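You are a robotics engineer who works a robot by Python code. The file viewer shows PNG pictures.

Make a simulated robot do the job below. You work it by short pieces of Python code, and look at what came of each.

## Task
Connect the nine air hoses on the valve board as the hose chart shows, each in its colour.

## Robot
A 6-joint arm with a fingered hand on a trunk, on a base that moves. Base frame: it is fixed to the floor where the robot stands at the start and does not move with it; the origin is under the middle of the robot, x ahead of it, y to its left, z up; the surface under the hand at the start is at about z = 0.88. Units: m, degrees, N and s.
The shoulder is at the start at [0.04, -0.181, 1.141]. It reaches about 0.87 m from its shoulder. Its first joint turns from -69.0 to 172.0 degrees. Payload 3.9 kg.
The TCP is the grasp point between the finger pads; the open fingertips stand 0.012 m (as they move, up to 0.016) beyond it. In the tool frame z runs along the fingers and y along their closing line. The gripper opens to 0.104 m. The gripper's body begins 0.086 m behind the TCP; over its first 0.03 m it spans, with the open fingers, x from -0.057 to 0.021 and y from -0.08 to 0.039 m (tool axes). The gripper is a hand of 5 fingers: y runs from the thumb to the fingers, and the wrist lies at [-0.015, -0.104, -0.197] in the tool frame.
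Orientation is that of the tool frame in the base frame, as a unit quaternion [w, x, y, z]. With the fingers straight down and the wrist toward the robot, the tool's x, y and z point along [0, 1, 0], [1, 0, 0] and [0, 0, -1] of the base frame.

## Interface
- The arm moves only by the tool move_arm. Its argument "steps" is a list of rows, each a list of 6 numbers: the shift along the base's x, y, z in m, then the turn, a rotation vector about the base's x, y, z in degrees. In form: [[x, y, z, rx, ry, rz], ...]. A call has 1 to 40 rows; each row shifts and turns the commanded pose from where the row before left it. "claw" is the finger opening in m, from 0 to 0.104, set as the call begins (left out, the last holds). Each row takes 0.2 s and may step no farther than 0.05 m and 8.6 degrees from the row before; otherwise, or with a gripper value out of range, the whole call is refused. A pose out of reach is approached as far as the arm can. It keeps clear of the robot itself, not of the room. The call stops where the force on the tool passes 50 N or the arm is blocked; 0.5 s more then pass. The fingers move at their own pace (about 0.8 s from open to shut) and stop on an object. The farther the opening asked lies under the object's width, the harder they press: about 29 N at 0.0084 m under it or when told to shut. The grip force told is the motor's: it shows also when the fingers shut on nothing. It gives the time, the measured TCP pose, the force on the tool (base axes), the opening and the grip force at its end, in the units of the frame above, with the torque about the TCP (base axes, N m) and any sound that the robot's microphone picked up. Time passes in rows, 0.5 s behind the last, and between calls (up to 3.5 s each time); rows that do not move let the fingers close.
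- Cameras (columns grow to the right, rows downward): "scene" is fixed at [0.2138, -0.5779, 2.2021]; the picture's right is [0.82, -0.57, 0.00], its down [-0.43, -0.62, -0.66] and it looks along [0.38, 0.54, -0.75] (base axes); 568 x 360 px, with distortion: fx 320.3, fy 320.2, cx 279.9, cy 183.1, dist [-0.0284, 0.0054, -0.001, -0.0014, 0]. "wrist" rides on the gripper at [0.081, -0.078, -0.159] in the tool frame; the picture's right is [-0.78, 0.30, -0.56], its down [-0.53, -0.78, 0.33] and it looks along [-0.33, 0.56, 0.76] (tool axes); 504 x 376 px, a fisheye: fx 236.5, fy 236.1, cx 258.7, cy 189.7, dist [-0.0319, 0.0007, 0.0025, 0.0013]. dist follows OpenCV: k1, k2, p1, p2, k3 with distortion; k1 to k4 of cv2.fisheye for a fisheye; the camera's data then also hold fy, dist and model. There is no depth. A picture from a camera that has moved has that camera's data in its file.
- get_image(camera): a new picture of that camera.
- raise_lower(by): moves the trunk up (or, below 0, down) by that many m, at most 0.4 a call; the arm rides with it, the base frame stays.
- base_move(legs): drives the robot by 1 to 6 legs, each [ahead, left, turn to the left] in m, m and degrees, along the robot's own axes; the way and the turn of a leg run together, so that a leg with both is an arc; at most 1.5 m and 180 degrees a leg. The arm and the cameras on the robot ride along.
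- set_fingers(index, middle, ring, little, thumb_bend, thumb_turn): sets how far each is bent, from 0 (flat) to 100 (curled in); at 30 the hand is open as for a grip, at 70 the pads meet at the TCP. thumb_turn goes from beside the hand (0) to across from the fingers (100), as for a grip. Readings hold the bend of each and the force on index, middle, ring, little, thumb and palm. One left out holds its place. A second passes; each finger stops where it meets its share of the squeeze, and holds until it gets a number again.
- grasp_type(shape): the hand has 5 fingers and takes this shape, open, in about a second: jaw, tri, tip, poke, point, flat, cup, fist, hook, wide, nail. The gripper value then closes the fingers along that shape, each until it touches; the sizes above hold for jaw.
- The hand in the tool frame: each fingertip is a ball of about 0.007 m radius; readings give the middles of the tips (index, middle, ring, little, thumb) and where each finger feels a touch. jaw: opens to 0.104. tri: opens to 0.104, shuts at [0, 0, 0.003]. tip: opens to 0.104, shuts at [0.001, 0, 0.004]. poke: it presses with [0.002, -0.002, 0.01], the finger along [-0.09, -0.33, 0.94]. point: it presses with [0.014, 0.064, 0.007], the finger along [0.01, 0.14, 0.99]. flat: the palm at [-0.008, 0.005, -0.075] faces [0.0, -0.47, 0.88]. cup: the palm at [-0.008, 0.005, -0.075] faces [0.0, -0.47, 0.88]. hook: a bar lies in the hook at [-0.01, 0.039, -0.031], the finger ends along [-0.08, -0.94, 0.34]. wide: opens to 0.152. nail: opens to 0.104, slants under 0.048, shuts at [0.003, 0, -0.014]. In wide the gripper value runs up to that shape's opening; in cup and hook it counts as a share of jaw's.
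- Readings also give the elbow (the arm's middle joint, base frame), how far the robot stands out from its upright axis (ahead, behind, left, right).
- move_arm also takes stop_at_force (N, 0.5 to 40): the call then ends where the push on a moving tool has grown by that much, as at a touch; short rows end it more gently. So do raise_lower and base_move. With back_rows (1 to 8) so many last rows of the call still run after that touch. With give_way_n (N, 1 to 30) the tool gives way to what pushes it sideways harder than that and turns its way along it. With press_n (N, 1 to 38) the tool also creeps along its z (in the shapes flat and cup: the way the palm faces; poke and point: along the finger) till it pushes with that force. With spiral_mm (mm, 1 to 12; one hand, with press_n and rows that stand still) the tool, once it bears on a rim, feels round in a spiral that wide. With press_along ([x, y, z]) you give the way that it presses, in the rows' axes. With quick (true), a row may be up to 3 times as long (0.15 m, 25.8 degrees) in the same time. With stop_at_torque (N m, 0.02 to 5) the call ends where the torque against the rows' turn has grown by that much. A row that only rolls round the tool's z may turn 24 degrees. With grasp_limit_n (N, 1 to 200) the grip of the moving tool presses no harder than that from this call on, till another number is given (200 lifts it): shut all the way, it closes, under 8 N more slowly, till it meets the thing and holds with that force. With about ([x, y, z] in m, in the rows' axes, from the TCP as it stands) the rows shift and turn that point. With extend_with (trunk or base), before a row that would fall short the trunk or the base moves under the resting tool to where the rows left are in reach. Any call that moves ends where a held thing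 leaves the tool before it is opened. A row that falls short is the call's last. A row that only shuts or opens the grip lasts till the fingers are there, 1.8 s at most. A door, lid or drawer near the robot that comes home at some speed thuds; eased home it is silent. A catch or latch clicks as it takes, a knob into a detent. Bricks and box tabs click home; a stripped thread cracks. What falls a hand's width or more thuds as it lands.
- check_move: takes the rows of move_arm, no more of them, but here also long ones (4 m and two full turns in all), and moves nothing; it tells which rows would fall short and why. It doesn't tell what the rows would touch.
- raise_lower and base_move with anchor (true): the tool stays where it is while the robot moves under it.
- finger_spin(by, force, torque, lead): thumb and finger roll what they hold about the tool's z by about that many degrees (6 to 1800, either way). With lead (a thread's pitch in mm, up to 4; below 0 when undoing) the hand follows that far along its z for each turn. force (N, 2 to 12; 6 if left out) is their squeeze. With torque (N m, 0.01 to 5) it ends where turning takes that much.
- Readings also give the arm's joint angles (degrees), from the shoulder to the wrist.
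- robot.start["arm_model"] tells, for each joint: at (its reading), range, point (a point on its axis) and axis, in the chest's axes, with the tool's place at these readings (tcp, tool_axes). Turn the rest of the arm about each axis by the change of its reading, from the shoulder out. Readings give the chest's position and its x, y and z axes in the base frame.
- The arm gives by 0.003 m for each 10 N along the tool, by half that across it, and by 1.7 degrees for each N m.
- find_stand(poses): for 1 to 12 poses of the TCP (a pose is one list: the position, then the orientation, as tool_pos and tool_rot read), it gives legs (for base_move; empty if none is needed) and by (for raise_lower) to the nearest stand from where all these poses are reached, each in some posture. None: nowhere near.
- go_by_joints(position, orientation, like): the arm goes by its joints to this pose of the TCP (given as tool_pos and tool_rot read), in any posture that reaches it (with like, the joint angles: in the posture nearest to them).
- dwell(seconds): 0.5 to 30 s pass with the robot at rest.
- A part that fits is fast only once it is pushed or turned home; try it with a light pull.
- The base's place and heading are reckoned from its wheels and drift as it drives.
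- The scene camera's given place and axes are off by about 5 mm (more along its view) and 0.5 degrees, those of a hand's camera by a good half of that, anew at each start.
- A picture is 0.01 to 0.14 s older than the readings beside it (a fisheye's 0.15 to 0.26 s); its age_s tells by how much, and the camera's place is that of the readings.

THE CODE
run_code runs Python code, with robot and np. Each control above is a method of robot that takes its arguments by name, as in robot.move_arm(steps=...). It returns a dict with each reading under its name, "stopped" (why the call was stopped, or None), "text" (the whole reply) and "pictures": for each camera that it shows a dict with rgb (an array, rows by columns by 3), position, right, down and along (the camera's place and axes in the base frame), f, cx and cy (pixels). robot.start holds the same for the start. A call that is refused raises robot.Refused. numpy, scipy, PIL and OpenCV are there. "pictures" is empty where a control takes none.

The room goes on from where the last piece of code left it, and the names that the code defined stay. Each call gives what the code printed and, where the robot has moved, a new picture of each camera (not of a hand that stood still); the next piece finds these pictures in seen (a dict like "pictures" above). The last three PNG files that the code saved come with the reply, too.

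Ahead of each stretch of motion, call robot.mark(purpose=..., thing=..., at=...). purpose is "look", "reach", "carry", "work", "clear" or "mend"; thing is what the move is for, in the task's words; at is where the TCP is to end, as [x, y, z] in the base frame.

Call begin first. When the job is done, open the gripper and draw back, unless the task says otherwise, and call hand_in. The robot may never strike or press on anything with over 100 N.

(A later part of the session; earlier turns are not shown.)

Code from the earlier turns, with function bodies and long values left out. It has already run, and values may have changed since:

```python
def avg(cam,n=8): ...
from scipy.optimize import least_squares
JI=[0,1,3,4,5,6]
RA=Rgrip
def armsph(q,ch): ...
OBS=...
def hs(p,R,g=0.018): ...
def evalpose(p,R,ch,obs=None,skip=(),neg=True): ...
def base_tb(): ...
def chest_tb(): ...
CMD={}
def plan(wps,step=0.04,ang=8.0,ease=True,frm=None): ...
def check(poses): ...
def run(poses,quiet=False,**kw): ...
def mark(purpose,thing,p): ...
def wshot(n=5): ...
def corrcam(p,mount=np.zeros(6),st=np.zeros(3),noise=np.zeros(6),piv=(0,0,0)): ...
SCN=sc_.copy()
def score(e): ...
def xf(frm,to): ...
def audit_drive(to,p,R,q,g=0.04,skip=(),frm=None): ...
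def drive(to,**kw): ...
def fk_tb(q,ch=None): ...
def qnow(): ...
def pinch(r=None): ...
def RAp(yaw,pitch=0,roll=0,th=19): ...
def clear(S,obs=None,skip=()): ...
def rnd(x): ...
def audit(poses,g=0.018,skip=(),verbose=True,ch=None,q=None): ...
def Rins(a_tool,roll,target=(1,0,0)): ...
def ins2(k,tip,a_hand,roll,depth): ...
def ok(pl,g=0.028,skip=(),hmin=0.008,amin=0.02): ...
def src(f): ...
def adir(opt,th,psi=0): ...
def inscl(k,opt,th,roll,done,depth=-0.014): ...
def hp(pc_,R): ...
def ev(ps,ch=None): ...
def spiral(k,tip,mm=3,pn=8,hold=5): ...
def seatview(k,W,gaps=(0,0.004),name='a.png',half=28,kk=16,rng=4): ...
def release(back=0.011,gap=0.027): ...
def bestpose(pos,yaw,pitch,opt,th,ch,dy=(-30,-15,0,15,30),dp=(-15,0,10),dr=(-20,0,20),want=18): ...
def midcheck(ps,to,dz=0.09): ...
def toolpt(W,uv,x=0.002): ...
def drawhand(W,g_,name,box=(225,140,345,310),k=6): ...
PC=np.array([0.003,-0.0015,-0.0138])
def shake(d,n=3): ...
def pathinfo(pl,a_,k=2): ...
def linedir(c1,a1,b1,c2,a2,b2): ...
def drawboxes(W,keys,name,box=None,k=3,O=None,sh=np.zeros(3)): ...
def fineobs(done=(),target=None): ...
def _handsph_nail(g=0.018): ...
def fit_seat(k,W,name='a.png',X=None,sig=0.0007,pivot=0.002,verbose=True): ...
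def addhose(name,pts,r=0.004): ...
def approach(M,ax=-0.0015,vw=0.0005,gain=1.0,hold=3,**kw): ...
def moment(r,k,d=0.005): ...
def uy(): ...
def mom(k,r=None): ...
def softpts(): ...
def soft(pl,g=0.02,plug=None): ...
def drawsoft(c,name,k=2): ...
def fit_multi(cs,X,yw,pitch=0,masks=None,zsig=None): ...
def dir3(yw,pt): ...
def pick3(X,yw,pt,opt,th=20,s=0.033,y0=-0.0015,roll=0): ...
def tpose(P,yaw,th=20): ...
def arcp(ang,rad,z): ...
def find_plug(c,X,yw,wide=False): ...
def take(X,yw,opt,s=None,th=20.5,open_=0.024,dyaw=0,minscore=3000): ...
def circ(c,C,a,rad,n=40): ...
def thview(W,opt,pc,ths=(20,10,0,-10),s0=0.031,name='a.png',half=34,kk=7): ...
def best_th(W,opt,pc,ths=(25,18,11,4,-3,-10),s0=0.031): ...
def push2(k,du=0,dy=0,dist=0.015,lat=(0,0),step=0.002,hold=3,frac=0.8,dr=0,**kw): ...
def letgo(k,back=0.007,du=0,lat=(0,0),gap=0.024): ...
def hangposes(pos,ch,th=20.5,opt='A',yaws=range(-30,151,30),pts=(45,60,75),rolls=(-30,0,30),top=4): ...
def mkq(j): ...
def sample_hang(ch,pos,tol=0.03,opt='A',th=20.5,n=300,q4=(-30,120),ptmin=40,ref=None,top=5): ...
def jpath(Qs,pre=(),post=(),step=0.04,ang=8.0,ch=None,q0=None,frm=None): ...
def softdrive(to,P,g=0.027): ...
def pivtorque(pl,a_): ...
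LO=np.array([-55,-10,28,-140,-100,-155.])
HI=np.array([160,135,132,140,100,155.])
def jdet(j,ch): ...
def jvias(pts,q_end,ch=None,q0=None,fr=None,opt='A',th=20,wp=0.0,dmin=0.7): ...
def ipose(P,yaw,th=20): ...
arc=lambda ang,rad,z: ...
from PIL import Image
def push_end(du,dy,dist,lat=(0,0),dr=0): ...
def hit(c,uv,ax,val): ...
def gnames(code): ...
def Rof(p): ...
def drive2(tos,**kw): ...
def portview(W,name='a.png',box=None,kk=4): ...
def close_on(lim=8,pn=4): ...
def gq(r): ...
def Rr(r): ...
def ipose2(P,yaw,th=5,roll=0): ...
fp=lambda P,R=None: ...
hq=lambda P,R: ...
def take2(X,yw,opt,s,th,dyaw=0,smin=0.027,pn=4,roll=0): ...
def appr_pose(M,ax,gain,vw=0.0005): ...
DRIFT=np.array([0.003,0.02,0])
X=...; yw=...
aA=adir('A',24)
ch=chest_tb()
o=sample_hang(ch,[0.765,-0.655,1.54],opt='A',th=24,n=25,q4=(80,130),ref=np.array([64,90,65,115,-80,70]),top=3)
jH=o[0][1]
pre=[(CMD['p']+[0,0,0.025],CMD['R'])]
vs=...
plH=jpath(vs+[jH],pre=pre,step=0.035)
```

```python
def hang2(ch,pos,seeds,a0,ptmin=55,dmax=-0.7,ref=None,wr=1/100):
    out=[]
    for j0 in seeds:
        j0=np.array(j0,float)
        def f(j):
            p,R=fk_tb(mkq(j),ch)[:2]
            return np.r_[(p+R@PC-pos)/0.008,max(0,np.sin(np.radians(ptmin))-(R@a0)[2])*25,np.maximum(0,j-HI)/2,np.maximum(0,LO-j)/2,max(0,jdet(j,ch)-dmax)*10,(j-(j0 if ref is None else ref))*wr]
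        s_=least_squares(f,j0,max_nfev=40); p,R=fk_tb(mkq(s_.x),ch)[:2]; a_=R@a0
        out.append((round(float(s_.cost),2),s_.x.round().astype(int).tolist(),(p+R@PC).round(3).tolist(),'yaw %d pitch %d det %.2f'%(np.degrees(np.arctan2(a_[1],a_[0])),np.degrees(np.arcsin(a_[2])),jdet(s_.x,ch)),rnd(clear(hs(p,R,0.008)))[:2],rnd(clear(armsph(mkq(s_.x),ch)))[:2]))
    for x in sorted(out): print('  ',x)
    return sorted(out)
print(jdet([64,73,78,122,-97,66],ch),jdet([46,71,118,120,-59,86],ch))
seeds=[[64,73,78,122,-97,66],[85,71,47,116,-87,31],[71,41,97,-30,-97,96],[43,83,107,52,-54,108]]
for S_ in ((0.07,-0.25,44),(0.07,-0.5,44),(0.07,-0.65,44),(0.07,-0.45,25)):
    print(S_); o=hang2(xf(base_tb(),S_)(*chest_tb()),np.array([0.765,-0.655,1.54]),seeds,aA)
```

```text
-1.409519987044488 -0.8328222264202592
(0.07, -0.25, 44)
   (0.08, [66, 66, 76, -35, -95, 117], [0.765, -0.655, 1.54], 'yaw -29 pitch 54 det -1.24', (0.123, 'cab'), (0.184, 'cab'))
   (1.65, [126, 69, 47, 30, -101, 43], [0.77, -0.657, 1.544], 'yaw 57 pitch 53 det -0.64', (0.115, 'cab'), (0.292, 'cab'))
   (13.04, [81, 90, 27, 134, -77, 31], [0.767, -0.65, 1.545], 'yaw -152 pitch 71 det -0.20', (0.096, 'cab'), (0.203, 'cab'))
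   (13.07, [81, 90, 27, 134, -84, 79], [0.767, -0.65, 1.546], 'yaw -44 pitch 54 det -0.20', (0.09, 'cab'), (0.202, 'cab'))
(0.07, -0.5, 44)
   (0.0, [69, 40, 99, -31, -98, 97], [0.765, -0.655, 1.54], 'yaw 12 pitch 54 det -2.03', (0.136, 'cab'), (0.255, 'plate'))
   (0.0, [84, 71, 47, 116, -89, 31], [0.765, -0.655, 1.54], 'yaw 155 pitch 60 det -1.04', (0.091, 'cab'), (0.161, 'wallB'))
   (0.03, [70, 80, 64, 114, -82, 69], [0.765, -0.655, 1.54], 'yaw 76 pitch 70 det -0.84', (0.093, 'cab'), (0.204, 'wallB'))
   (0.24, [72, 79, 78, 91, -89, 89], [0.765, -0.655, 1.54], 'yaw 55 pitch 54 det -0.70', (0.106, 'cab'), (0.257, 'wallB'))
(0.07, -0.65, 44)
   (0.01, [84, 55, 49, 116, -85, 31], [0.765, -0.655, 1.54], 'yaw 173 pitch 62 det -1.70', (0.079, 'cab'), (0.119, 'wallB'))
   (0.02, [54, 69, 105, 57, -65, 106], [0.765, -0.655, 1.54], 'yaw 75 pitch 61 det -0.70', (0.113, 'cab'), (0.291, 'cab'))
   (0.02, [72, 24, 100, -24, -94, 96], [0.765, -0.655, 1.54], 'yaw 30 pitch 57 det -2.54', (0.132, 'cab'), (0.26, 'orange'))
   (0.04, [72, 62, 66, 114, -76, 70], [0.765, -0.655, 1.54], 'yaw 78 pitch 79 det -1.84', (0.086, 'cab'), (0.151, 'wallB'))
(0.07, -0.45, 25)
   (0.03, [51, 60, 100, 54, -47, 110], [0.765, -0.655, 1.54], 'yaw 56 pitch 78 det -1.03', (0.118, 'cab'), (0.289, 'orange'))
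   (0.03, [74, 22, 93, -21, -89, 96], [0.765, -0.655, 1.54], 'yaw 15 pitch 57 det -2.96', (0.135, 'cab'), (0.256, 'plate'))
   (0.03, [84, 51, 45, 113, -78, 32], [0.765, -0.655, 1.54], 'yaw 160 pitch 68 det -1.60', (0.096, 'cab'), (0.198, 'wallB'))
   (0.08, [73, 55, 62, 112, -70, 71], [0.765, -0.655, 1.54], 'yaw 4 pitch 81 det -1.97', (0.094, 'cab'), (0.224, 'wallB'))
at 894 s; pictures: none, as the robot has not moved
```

```python
for S_ in ((-0.11,0.79,45),(-0.11,0.79,60)):
    chL=xf(base_tb(),S_)(*chest_tb())
    for P,pt in (([0.48,0.89,1.45],55),([0.54,0.80,1.30],50),([0.58,0.70,1.12],35)):
        print(S_,P); o=hang2(chL,np.array(P),[[69,40,99,-31,-98,97],[60,71,110,120,-70,80]],aA,ptmin=pt)
```

```text
(-0.11, 0.79, 45) [0.48, 0.89, 1.45]
   (0.02, [49, 67, 99, 113, -68, 81], [0.48, 0.89, 1.45], 'yaw 96 pitch 60 det -1.35', (0.23, 'wallL'), (0.273, 'chart'))
   (0.1, [56, 8, 125, -24, -100, 94], [0.48, 0.89, 1.45], 'yaw 42 pitch 59 det -1.53', (0.227, 'wallL'), (0.116, 'cardface'))
(-0.11, 0.79, 45) [0.54, 0.8, 1.3]
   (0.12, [34, 74, 76, 129, -83, 61], [0.54, 0.8, 1.3], 'yaw 82 pitch 49 det -1.41', (0.216, 'cardface'), (0.205, 'chart'))
   (0.13, [33, 19, 118, -40, -97, 116], [0.54, 0.8, 1.3], 'yaw 15 pitch 49 det -1.73', (0.2, 'cardface'), (0.17, 'cardface'))
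(-0.11, 0.79, 45) [0.58, 0.7, 1.12]
   (0.23, [17, 27, 95, -47, -100, 134], [0.58, 0.7, 1.12], 'yaw 3 pitch 34 det -2.78', (0.117, 'cardface'), (0.103, 'cardface'))
   (0.28, [19, 73, 58, 124, -85, 50], [0.58, 0.7, 1.12], 'yaw 67 pitch 34 det -1.26', (0.144, 'hose 2A'), (0.131, 'hose PUSHER L'))
(-0.11, 0.79, 60) [0.48, 0.89, 1.45]
   (0.08, [48, 26, 127, -45, -100, 95], [0.48, 0.89, 1.45], 'yaw 44 pitch 59 det -1.15', (0.207, 'wallL'), (0.098, 'cardface'))
   (0.12, [51, 82, 76, 137, -94, 67], [0.48, 0.89, 1.45], 'yaw 111 pitch 54 det -0.95', (0.218, 'chart'), (0.196, 'chart'))
(-0.11, 0.79, 60) [0.54, 0.8, 1.3]
   (0.64, [1, 52, 98, -79, -101, 138], [0.541, 0.803, 1.3], 'yaw 65 pitch 49 det -1.84', (0.051, 'cardface'), (0.06, 'cardface'))
   (3.14, [31, 86, 53, 141, -103, 17], [0.548, 0.81, 1.3], 'yaw 140 pitch 48 det -0.62', (0.15, 'chart'), (0.14, 'chart'))
(-0.11, 0.79, 60) [0.58, 0.7, 1.12]
   (1.7, [-21, 51, 83, -67, -102, 156], [0.584, 0.705, 1.117], 'yaw 53 pitch 33 det -2.25', (0.08, 'table'), (0.055, 'table'))
   (4.26, [3, 84, 34, 140, -100, 12], [0.578, 0.706, 1.117], 'yaw 99 pitch 38 det -0.45', (0.127, 'hose 2A'), (0.108, 'hose PUSHER L'))
at 894 s; pictures: none, as the robot has not moved
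```

```python
o=hang2(ch,np.array([0.765,-0.635,1.55]),[[66,66,76,-35,-95,117]],aA,ptmin=55); jH=o[0][1]
vs=jvias([[0.828,-0.41,0.98],[0.81,-0.50,1.09],[0.79,-0.585,1.20],[0.772,-0.63,1.37]],jH,opt='A',th=24,wp=3,fr=[0.15,0.4,0.62,0.83],dmin=0.8)
plH=jpath(vs+[jH],pre=pre,step=0.035); print(ok(plH,0.008,skip=('table',))); pathinfo(plH,aA,3); print(pivtorque(plH,aA)[::2])
```

```text
(0.0, [66, 64, 79, -35, -94, 117], [0.765, -0.635, 1.55], 'yaw -26 pitch 57 det -1.29', (0.124, 'cab'), (0.192, 'cab'))
[[13, 64, 66, 73, -64, 53], [39, 68, 49, 63, -99, 54], [6, 57, 70, -53, -101, 115], [28, 64, 58, -67, -102, 103]] [np.float64(-1.3), np.float64(-0.81), np.float64(-2.07), np.float64(-1.77)]
rows 42 ikerr 0.000 jump 9 margin (13, 29, [19, 62, 62, -64, -102, 106]) arm (0.058, 'cab', 6, 9) hand (0.023, 'cab', 20, 9) end [66, 64, 79, -35, -94, 117]
True
[ 0.843 -0.361  0.908] yaw 87 pitch 0 | [ 0.837 -0.388  0.958] yaw 75 pitch 9 | [ 0.825 -0.451  1.026] yaw 66 pitch 1 | [ 0.811 -0.514  1.086] yaw 57 pitch -8 | [ 0.81  -0.567  1.066] yaw 42 pitch -24 | [ 0.809 -0.61   1.065] yaw 20 pitch -30 | [ 0.81  -0.634  1.085] yaw 2 pitch -24 | [ 0.808 -0.633  1.121] yaw -5 pitch -9 | [ 0.8   -0.606  1.169] yaw -1 pitch 7 | [ 0.792 -0.59   1.251] yaw -0 pitch 16 | [ 0.78  -0.622  1.348] yaw -12 pitch 21 | [ 0.768 -0.644  1.428] yaw -18 pitch 31 | [ 0.769 -0.649  1.477] yaw -18 pitch 41 | [ 0.769 -0.641  1.525] yaw -22 pitch 52 | [ 0.766 -0.633  1.55 ] yaw -26 pitch 58 | 
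[1.0, 0.97, 0.9, 0.83, 0.75, 0.78, 0.82, 0.85, 0.87, 0.85, 0.8, 0.69, 0.53, 0.33, 0.24, 0.25, 0.41, 0.56, 0.63, 0.63, 0.56]
at 894 s; pictures: scene, wrist
```

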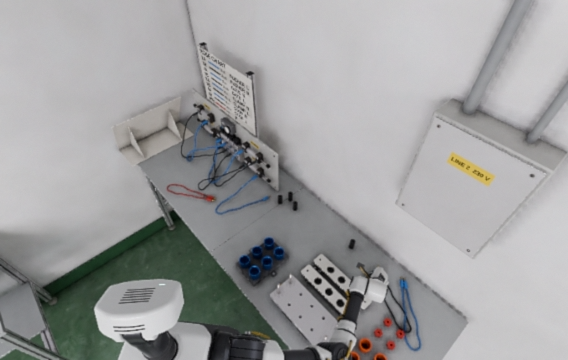

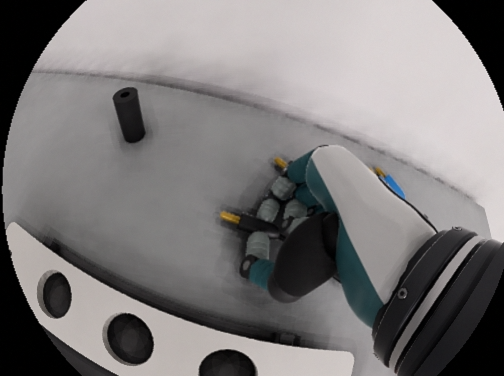

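```python
P1=hp([0.832,-0.39,0.95],RAp(80,8,0,24))
cand=[P1,hp([0.812,-0.49,1.08],RAp(55,28,0,24)),hp([0.79,-0.585,1.20],RAp(35,42,0,24)),hp([0.775,-0.63,1.37],RAp(22,52,0,24)),hp([0.765,-0.64,1.55],RAp(15,56,0,24))]
ev([P1])
for S_ in ((0.07,-0.48,44),(0.07,-0.56,44),(0.07,-0.5,34),(0.02,-0.55,44),(0.07,-0.45,28)):
    c2=xf(base_tb(),S_)(*chest_tb()); o_=[]
    for P in cand:
        e=evalpose(*P,c2); o_.append((score(e),e and e[0][JI].round().astype(int).tolist(),e and round(jdet(e[0][JI],c2),1)))
    print(S_,o_)
```

```text
58 ([-7, 63, 79, 51, -32, 64], (0.09, 'plate', 7)) (0.037, 'bars', 5)
(0.07, -0.48, 44) [(39, [27, 27, 71, 14, -53, 59], np.float64(-2.7)), (42, [4, 49, 102, 6, -57, 116], np.float64(-1.3)), (-99, None, None), (-99, None, None), (15, [70, 44, 101, -22, -100, 99], np.float64(-1.7))]
(0.07, -0.56, 44) [(33, [37, 17, 59, 4, -51, 59], np.float64(-2.7)), (40, [19, 29, 96, -5, -63, 102], np.float64(-2.3)), (31, [11, 46, 113, -11, -79, 132], np.float64(-1.1)), (18, [34, 46, 115, -16, -97, 123], np.float64(-1.1)), (19, [74, 27, 95, -38, -95, 95], np.float64(-2.7))]
(0.07, -0.5, 34) [(28, [41, 11, 56, 6, -50, 50], np.float64(-2.7)), (33, [25, 22, 93, -2, -61, 89], np.float64(-2.6)), (34, [20, 34, 109, -11, -73, 117], np.float64(-1.7)), (25, [40, 35, 111, -17, -89, 114], np.float64(-1.6)), (23, [75, 22, 93, -34, -92, 95], np.float64(-3.0))]
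(0.02, -0.55, 44) [(16, [50, 19, 36, 8, -40, 52], np.float64(-1.5)), (43, [26, 31, 84, -1, -57, 98], np.float64(-2.5)), (41, [17, 46, 102, -9, -72, 129], np.float64(-1.5)), (26, [37, 47, 105, -15, -88, 124], np.float64(-1.5)), (26, [76, 30, 85, -35, -88, 100], np.float64(-3.0))]
(0.07, -0.45, 28) [(28, [43, 9, 54, 9, -50, 43], np.float64(-2.7)), (32, [27, 20, 91, 3, -59, 83], np.float64(-2.7)), (37, [22, 32, 107, -7, -69, 112], np.float64(-1.8)), (30, [42, 33, 109, -13, -85, 111], np.float64(-1.8)), (25, [76, 22, 91, -28, -90, 95], np.float64(-3.1))]
at 894 s; pictures: none, as the robot has not moved
```

```python
mark('carry','black hose to 4B',[0.79,0.56,0.93])
r=run(plan(pre,step=0.009,ease=False)); print(gq(r))
if not r['stopped']:
    r=run(plan([P1],step=0.025),claw=0,grasp_limit_n=16); print(gq(r))
```

```text
t 894.7 stop: None | tcp [ 0.8457 -0.359   0.8932] err mm [ 1.4 -0.6 -5.2] [-0.1  0.2 -0.2] | F [ 0.6  0.1 -0.8] gap 0.0096 grip 4.0 ff [3.4, 0.0, 0.0, 0.0, 3.5, 0.1]
    {'touch': [[0.0036, 0.0038, -0.0142], None, None, None, [0.0039, -0.0074, -0.0163]]}
894.7 gap 9.6 F 3.4 | tipz -14.0 -16.0 touchz -14.2 -16.3 dy 11.2 tips dy 23.9
t 895.9 stop: None | tcp [ 0.8359 -0.3843  0.9351] err mm [ 1.6  1.2 -1.6] [ 0.2  0.1 -0.2] | F [ 0.1 -0.2 -0.3] gap 0.0081 grip 7.7 ff [6.7, 0.1, 0.0, 0.1, 6.7, 0.1]
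    {'touch': [[0.0028, 0.0051, -0.0141], None, None, None, [0.0023, -0.0067, -0.015]]}
895.9 gap 8.1 F 6.7 | tipz -14.0 -15.1 touchz -14.1 -15.0 dy 11.8 tips dy 23.5
at 896 s; pictures: scene, wrist
```

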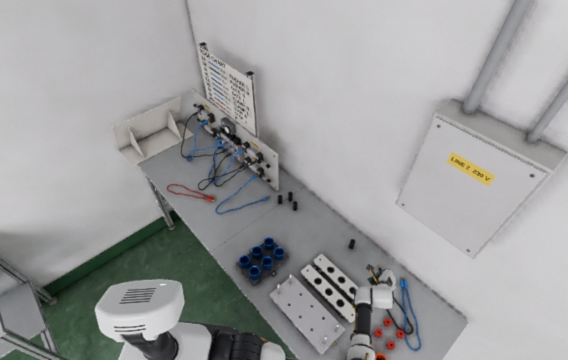

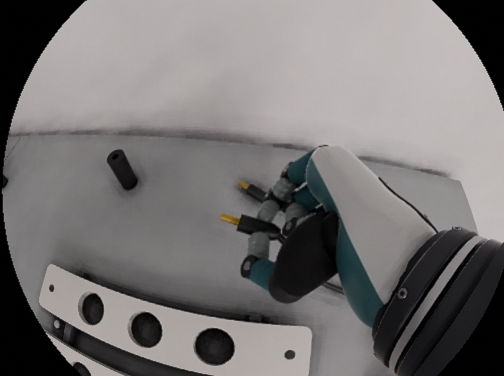

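```python
S6=(0.065,-0.5,34); b0=base_tb(); good=True
for f in np.linspace(0,1,6):
    c2=xf(b0,b0+(np.array(S6)-b0)*f)(*chest_tb()); e=evalpose(CMD['p'],CMD['R'],c2); print(e and (e[0][JI].round().astype(int).tolist(),rnd(e[3]))); good&=bool(e) and e[3][0]>0.025
if good:
    r=drive(S6,anchor=True); print(gq(r))
    plH=jpath(cand[1:],step=0.03,ang=7); print(ok(plH,0.008)); pathinfo(plH,aA,3)
```

```text
([-7, 62, 79, 51, -32, 64], (0.089, 'plate', 7))
([8, 50, 79, 40, -43, 58], (0.086, 'plate', 5))
([18, 38, 76, 31, -50, 54], (0.078, 'plate', 5))
([27, 28, 71, 22, -52, 51], (0.076, 'plate', 5))
([35, 19, 63, 13, -52, 49], (0.077, 'plate', 5))
([42, 11, 53, 6, -48, 49], (0.082, 'plate', 5))
t 901.7 stop: None | tcp [ 0.835  -0.3778  0.9349] err mm None None | F [-0.8 -0.5  0.2] gap 0.0081 grip 7.5 ff [6.6, 0.0, 0.0, 0.0, 6.5, 0.0]
    {'touch': [[0.0035, 0.006, -0.0147], None, None, None, [0.0026, -0.0076, -0.0152]]}
base [ 0.0686 -0.5004 34.6   ]
901.7 gap 8.1 F 6.6 | tipz -14.0 -15.1 touchz -14.7 -15.2 dy 13.6 tips dy 23.5
rows 25 ikerr 0.000 jump 8 margin (23, 22, [64, 30, 101, -27, -92, 103]) arm (0.083, 'plate', 5, 0) hand (0.049, 'bars', 5, 0) end [75, 24, 93, -32, -92, 95]
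True
[ 0.832 -0.392  0.961] yaw 77 pitch 11 | [ 0.822 -0.449  1.027] yaw 64 pitch 21 | [ 0.81  -0.501  1.095] yaw 52 pitch 30 | [ 0.801 -0.553  1.163] yaw 41 pitch 39 | [ 0.788 -0.598  1.233] yaw 32 pitch 43 | [ 0.783 -0.618  1.316] yaw 25 pitch 48 | [ 0.77  -0.636  1.399] yaw 21 pitch 55 | [ 0.76  -0.655  1.483] yaw 16 pitch 60 | [ 0.765 -0.64   1.55 ] yaw 15 pitch 56 | [ 0.765 -0.64   1.55 ] yaw 15 pitch 56 |
at 902 s; pictures: scene, wrist
```

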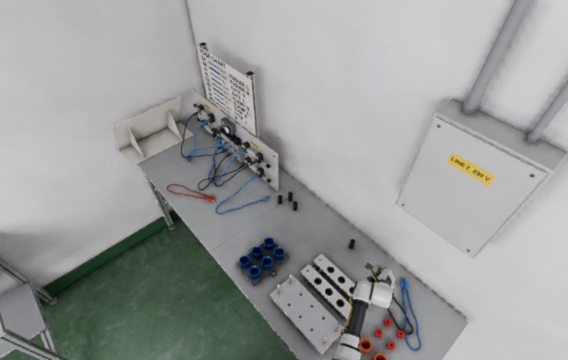

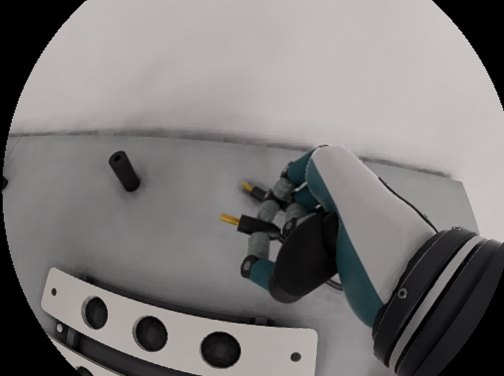

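```python
def scrop(box,name='b.png',n=3,kk=None):
    S=avg('scene',n); kk=kk or int(1000/max(box[2]-box[0],box[3]-box[1]))
    Image.fromarray(np.clip(S['rgb'],0,255).astype(np.uint8)).crop(box).resize(((box[2]-box[0])*kk,(box[3]-box[1])*kk),Image.LANCZOS).save(name); return S
r=run(plH[:16]); print(gq(r))
S=scrop((340,200,500,360))
```

```text
t 905.4 stop: None | tcp [ 0.7971 -0.6134  1.3101] err mm [2.9 0.9 0.9] [-0.   0.2 -0.2] | F [-0.1  0.5 -0.5] gap 0.0073 grip 11.5 ff [7.7, 0.1, 0.1, 0.1, 7.8, 0.0]
    {'touch': [[0.0028, 0.0054, -0.0149], None, None, None, [0.0031, -0.0076, -0.0148]]}
905.4 gap 7.3 F 7.7 | tipz -14.0 -15.1 touchz -14.9 -14.8 dy 13.0 tips dy 23.5
at 907 s; pictures: scene, wrist, b.png
```

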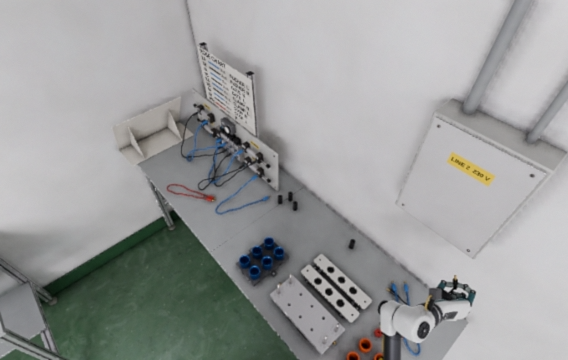

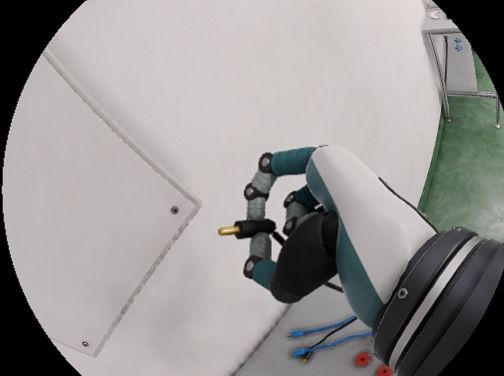

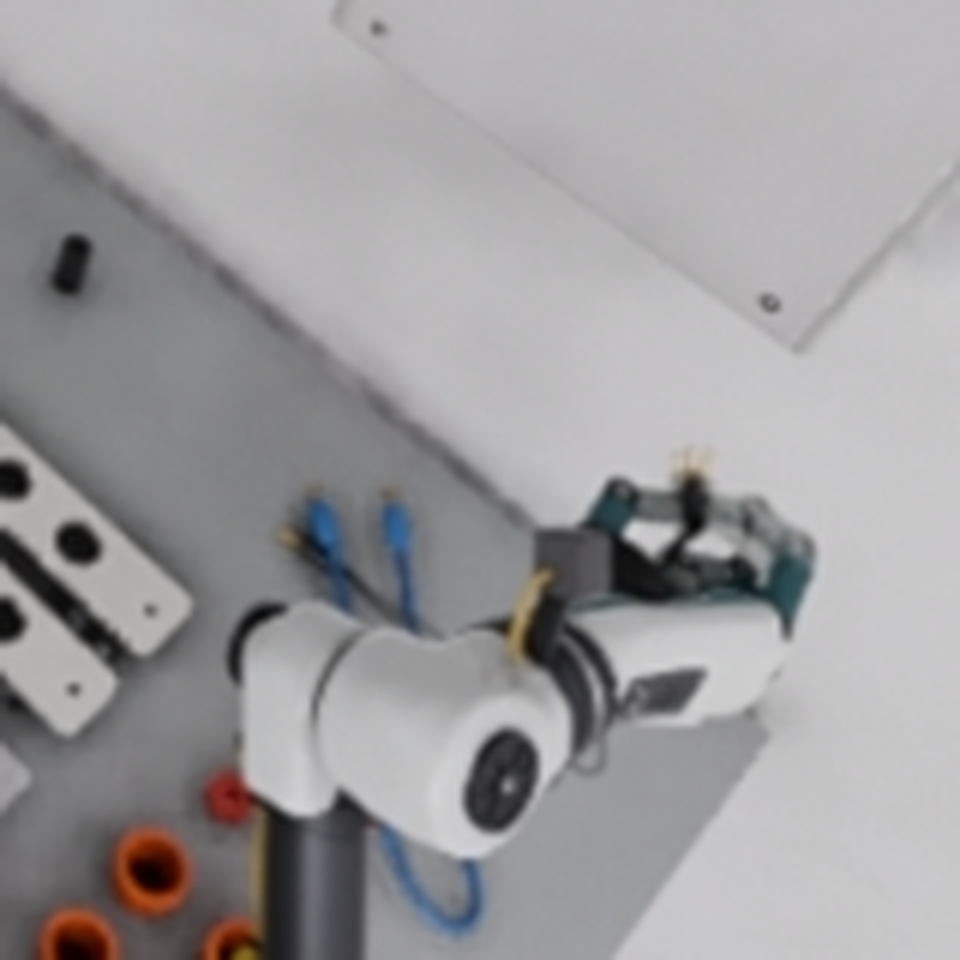

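```python
pl=plan(plH[16::2]+[plH[-1]],step=0.02,ang=6)
r=run(pl,hold=1); print(gq(r))
W_=wshot(2); Image.fromarray(np.clip(W_['rgb'],0,255).astype(np.uint8)).crop((250,230,450,376)).resize((1000,730),Image.LANCZOS).save('a.png')
S=scrop((340,200,568,360),n=1)
```

```text
t 911.7 stop: None | tcp [ 0.7769 -0.6384  1.5444] err mm [-1.1 -0.3 -0.2] [ 0.2 -0.2  0. ] | F [ 1.1 -0.  -0.4] gap 0.0074 grip 7.1 ff [6.8, 0.1, 0.0, 0.1, 6.8, 0.1]
    {'touch': [[0.0032, 0.0046, -0.013], None, None, None, [0.0029, -0.0081, -0.0148]]}
911.7 gap 7.4 F 6.8 | tipz -14.0 -15.1 touchz -13.0 -14.8 dy 12.7 tips dy 23.5
at 913 s; pictures: scene, wrist, a.png, b.png
```

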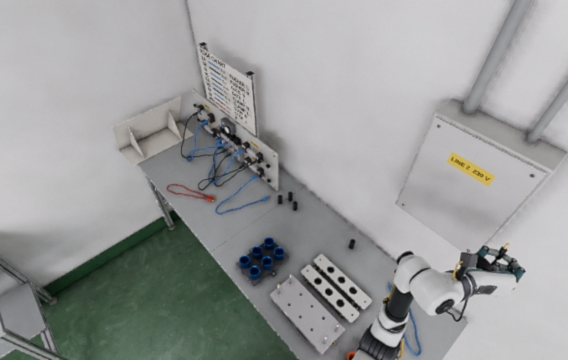

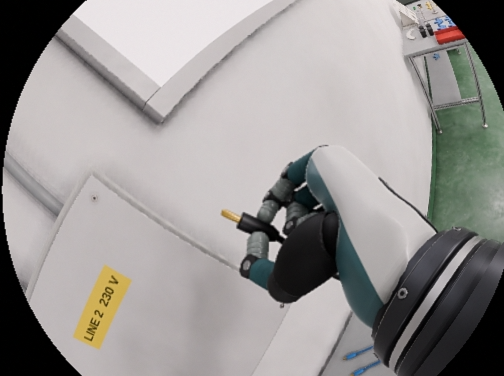

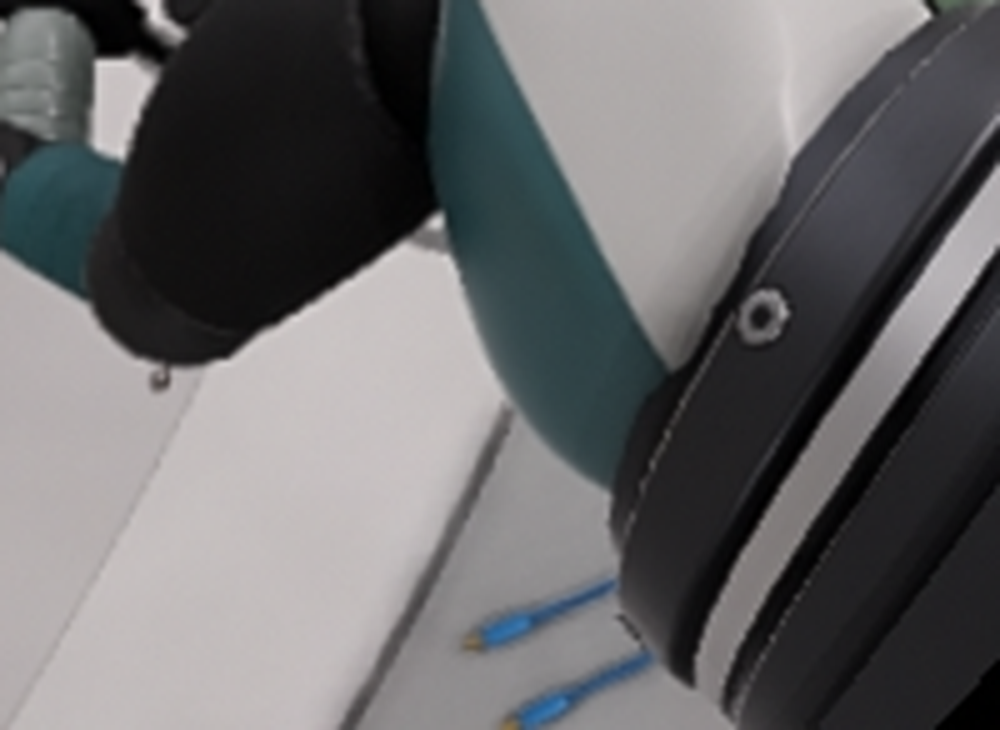

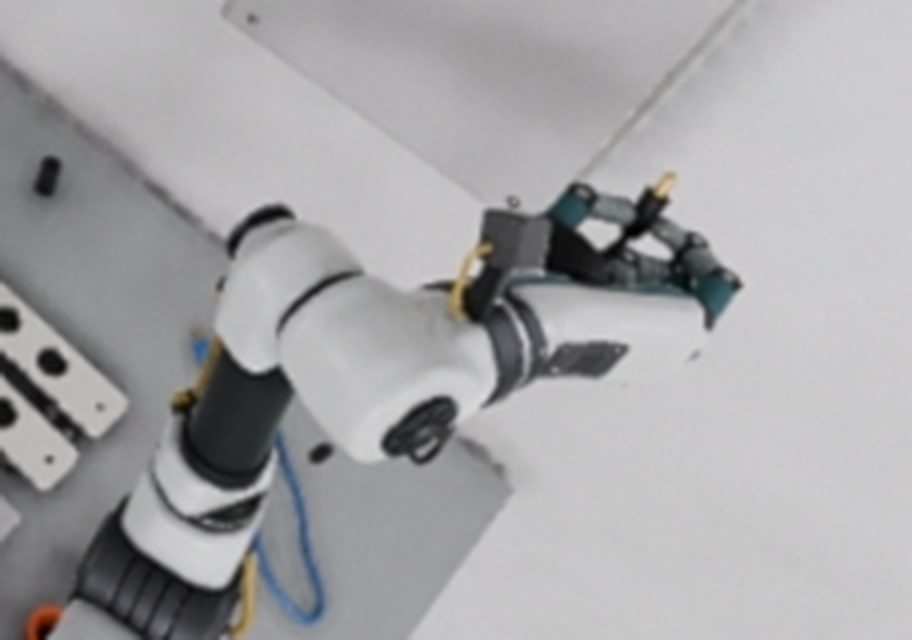

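```python
SL=(-0.11,0.80,45); mid=(-0.09,0.1,42)
audit_drive(mid,CMD['p'],CMD['R'],qnow(),g=0.01)
E=xf(base_tb(),SL)(CMD['p'],CMD['R']); print((E[0]+E[1]@PC).round(3), rnd(clear(armsph(qnow(),xf(base_tb(),SL)(*chest_tb())))))
r=drive2([mid,SL]); print(gq(r))
S=scrop((90,20,310,240),n=1)
```

```text
drive [0.248 0.57  7.4  ] arm (0.23409172069545148, 'plate', 2, np.float64(0.21)) hand (0.13221557038297793, 'cab', 0, np.float64(0.0)) max n 0.069
[0.6   0.788 1.55 ] (0.163, 'cardface', 2)
t 924.8 stop: None | tcp [0.6195 0.7738 1.5444] err mm None None | F [ 0.5  0.8 -0.6] gap 0.0074 grip 6.9 ff [6.9, 0.0, 0.1, 0.0, 6.7, 0.1]
    {'touch': [[0.0032, 0.0045, -0.0137], None, None, None, [0.0023, -0.0082, -0.0144]]}
base [-0.1042  0.7804 45.5   ]
924.8 gap 7.4 F 6.9 | tipz -14.0 -15.1 touchz -13.7 -14.4 dy 12.7 tips dy 23.5
at 925 s; pictures: scene, wrist, b.png
```

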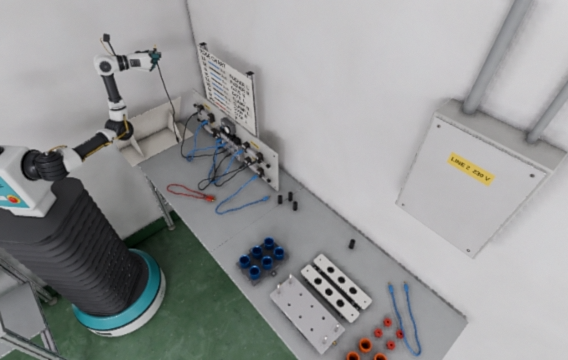

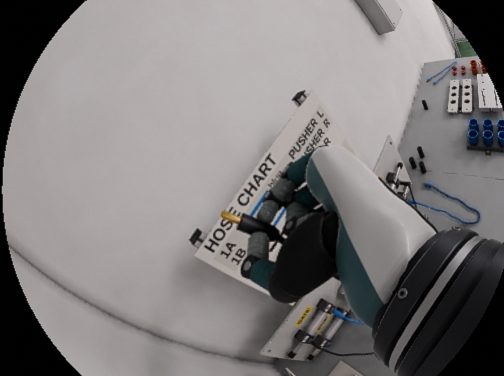

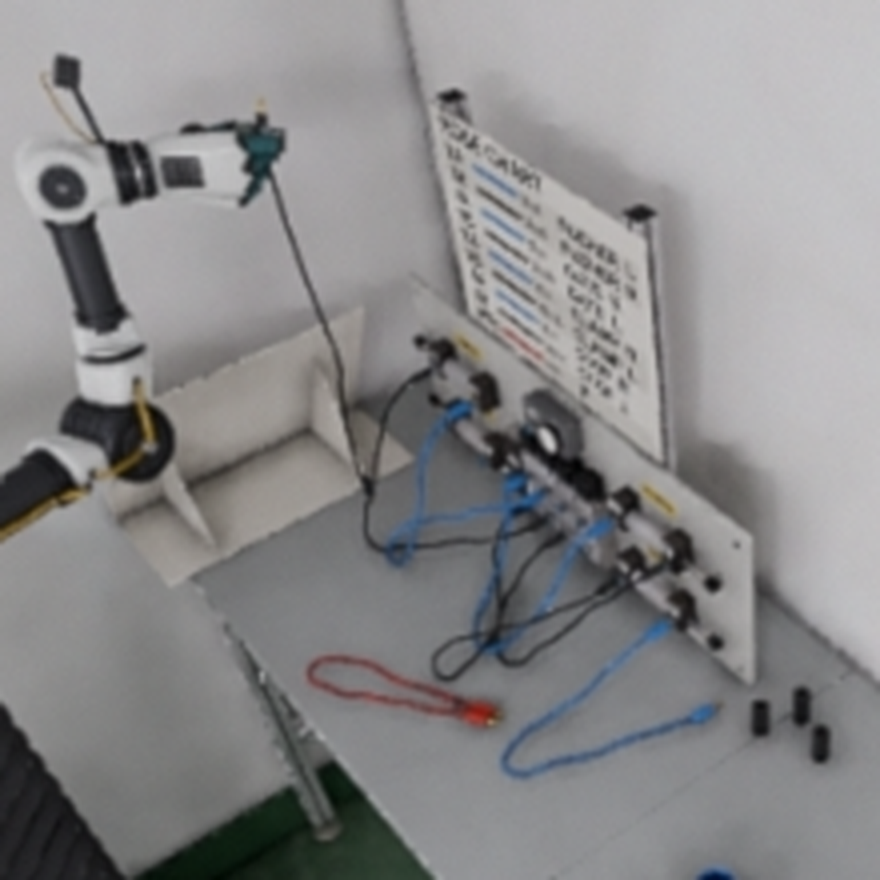

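```python
for k_ in ('bars','plate','knobs','orange','sp4','cab'): OBS[k_]=(OBS[k_][0]-DRIFT,)+OBS[k_][1:]
W_=wshot(3); o=thview(W_,'A',pinch(),ths=(24,17,10,3),s0=0.033); portview(W_,'b.png')
sc_=corrcam(S,SCN); print([hit(sc_,(182.7,145.7),2,z_).round(3).tolist() for z_ in (0.95,1.0)])
ch=chest_tb(); wv=[]
for P,yv,pt in (([0.475,0.885,1.475],42,57),([0.495,0.81,1.39],32,55),([0.53,0.72,1.295],18,50),([0.56,0.655,1.19],8,42),([0.60,0.62,1.08],5,25),([0.64,0.60,1.0],3,8)):
    b_=bestpose(P,yv,pt,'A',24,ch,want=14); e=evalpose(*b_[3],ch,skip=('table',)); print(P,b_[1:3],e and e[0][JI].round().astype(int).tolist(), e and round(jdet(e[0][JI],ch),1)); wv.append(b_[3])
```

```text
th 24 psi 3.0 off [ 0.3 -0.6] s 32.7 score 6281 tip [32.5 -0.8 -0.5]
  th 17 psi -0.6 off [ 0.4 -0.5] s 32.0 score 6463 tip [33.3 -2.7 -4.3]
  th 10 psi -4.3 off [ 0.2 -0.5] s 32.5 score 6632 tip [34.6 -4.8 -8.3]
  th 3 psi -6.9 off [ 0.4 -0.6] s 33.4 score 6472 tip [ 35.8  -6.4 -11.9]
(283, 150, 439, 373) 4
[[0.633, 0.827, 0.95], [0.614, 0.77, 1.0]]
[0.475, 0.885, 1.475] (18, (42, 57, 0)) [62, -2, 118, -42, -97, 84] -2.0
[0.495, 0.81, 1.39] (16, (32, 55, 0)) [44, 13, 127, -39, -99, 96] -1.3
[0.53, 0.72, 1.295] (17, (18, 50, -20)) [25, 25, 114, -59, -97, 115] -1.8
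[0.56, 0.655, 1.19] (14, (8, 52, -20)) [10, 35, 103, -55, -100, 143] -2.1
[0.6, 0.62, 1.08] (14, (5, 25, 0)) [-1, 52, 105, -6, -101, 150] -1.1
[0.64, 0.6, 1.0] (19, (3, 8, 0)) [13, 44, 82, -5, -96, 132] -2.3
at 928 s; pictures: a.png, b.png
```

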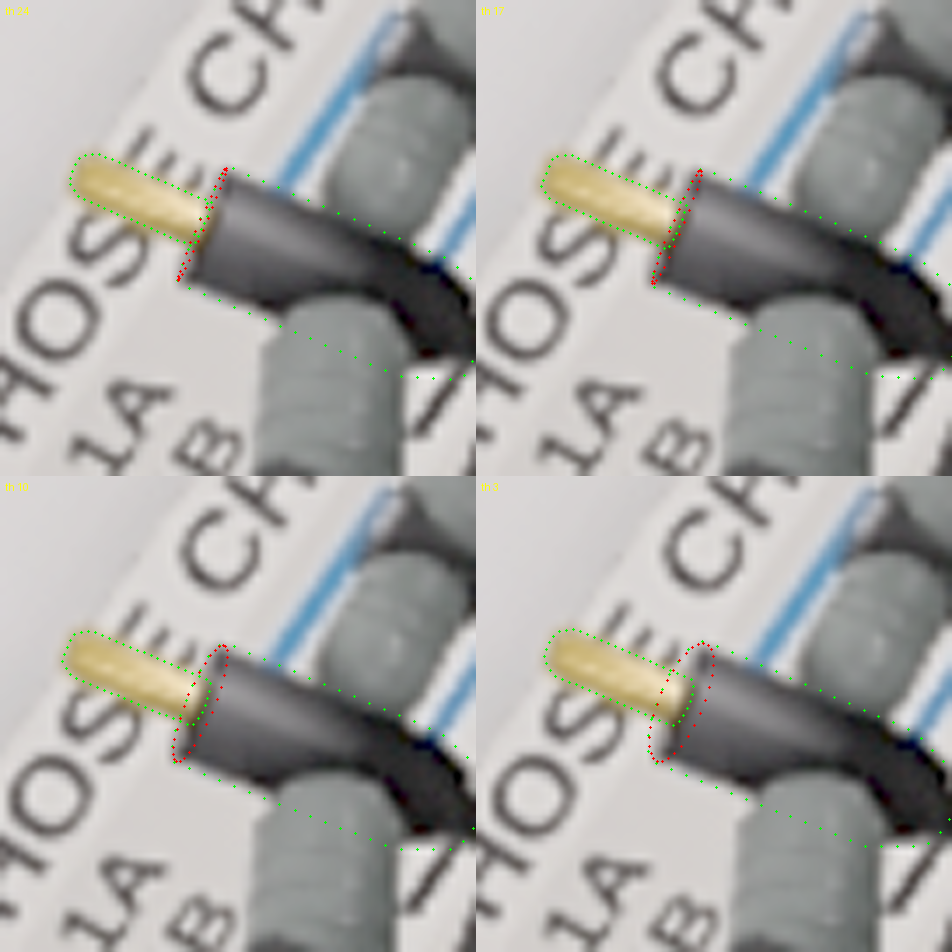

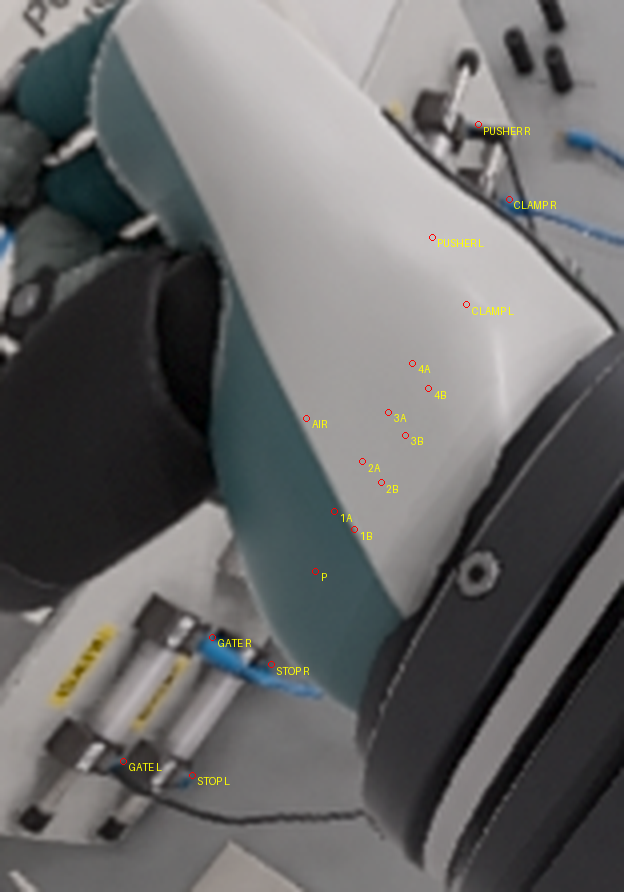

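```python
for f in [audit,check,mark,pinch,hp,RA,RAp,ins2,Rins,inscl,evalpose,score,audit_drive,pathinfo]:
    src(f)
print(base_tb().round(3), qnow().round(1) if hasattr(qnow(),'round') else qnow())
for x in wv: print([np.round(y,3) for y in x] if len(x)==2 else np.round(x,1))
pl=jpath(wv,step=0.03,ang=7); print(len(pl), ok(pl))
```

```text
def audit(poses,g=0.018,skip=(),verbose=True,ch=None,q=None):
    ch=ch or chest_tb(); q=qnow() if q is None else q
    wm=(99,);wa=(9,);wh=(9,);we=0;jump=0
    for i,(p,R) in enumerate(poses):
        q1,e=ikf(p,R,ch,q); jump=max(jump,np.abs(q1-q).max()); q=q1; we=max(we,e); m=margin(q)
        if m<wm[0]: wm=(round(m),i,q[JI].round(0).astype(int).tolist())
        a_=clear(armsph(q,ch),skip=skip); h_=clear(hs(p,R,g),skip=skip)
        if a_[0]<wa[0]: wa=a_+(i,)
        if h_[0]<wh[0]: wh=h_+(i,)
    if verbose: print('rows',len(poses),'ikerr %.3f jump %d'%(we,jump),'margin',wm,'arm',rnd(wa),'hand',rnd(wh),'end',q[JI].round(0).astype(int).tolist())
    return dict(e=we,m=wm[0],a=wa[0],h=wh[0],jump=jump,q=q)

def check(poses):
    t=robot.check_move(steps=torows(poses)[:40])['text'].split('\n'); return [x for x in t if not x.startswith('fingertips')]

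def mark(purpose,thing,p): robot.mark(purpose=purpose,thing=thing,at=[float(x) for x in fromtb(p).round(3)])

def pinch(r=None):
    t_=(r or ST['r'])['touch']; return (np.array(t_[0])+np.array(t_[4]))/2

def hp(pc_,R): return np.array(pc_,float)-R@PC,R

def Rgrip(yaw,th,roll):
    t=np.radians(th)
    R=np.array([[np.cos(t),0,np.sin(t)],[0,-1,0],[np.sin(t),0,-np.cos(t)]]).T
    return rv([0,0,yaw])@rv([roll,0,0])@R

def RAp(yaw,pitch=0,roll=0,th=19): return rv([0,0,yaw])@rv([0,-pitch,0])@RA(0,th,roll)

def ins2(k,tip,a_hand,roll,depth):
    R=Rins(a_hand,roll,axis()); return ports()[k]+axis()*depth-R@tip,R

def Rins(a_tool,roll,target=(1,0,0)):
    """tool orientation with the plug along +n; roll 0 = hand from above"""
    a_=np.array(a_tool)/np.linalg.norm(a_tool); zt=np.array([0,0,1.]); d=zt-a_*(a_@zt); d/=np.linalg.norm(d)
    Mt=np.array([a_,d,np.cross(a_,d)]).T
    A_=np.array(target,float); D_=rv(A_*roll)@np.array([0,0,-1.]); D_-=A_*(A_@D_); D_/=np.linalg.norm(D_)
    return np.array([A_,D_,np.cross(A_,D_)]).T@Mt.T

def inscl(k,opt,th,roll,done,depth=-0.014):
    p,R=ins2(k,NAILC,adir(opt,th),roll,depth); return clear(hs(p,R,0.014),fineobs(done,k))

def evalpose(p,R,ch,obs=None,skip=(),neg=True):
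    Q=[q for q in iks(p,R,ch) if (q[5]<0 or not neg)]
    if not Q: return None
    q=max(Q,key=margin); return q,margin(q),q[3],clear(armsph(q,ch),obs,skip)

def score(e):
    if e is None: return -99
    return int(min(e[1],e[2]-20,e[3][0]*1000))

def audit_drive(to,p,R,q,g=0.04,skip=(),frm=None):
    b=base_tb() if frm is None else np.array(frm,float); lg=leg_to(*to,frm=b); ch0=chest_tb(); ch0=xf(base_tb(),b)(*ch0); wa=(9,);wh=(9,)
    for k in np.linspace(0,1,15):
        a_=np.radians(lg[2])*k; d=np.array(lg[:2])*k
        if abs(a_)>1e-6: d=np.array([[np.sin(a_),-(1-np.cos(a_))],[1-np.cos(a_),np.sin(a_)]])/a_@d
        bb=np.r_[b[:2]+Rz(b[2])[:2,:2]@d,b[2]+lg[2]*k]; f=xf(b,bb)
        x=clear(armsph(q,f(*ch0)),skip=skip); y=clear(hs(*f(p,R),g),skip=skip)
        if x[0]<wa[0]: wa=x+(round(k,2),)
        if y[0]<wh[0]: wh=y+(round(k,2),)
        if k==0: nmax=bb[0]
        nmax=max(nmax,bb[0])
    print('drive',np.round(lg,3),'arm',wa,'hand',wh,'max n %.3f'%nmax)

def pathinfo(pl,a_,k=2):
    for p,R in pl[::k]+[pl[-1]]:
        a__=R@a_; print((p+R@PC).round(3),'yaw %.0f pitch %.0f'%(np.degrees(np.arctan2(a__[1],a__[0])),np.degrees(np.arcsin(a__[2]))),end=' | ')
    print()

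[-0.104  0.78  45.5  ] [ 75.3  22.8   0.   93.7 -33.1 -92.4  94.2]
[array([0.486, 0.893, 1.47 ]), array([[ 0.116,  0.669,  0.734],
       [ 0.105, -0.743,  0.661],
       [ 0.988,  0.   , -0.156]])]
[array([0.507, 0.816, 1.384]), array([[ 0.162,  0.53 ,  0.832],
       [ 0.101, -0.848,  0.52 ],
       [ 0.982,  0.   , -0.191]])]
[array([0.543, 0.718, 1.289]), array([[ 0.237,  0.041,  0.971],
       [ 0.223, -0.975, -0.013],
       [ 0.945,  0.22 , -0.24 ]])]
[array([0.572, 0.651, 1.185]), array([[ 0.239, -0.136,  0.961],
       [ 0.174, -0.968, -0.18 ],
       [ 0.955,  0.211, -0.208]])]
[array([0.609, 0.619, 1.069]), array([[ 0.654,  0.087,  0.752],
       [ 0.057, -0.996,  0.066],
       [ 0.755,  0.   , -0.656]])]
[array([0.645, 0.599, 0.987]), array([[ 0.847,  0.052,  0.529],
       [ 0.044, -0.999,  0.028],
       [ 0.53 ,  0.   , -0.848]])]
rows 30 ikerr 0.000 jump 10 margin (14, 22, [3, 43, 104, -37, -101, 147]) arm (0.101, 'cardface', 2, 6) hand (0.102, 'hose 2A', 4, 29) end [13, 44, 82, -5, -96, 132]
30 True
at 928 s; pictures: scene, wrist
```

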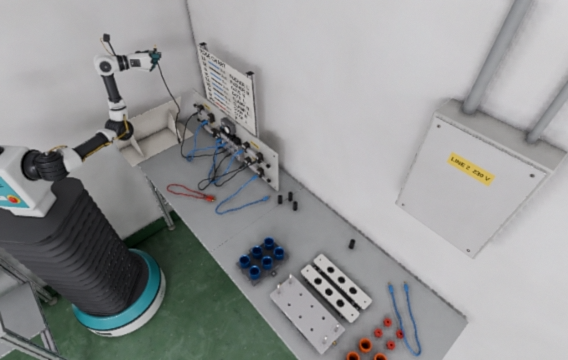

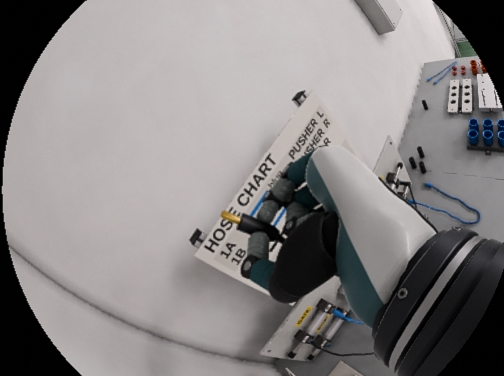

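```python
mark('carry','black hose to 4B',wv[-1][0])
r=run(pl)
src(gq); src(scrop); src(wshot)
gq(r)
scrop((130,80,310,240))
```

```text
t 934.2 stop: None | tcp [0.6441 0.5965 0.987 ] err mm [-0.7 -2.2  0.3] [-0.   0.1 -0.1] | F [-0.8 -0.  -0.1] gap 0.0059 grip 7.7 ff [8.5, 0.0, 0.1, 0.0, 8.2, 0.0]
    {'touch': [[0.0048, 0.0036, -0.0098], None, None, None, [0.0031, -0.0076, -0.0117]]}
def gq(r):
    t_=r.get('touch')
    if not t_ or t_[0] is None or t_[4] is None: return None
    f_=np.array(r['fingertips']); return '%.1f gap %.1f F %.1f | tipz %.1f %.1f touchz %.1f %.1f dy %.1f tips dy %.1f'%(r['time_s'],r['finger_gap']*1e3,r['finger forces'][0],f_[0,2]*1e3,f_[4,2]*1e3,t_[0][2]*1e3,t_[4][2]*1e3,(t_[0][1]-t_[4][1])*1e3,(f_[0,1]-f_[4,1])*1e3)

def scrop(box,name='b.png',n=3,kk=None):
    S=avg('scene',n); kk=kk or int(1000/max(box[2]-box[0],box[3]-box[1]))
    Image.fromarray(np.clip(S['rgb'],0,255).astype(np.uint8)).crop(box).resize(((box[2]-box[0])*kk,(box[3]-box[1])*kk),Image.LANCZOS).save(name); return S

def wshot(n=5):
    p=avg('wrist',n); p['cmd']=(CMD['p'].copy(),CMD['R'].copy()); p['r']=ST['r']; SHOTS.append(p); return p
at 934 s; pictures: scene, wrist, b.png
```

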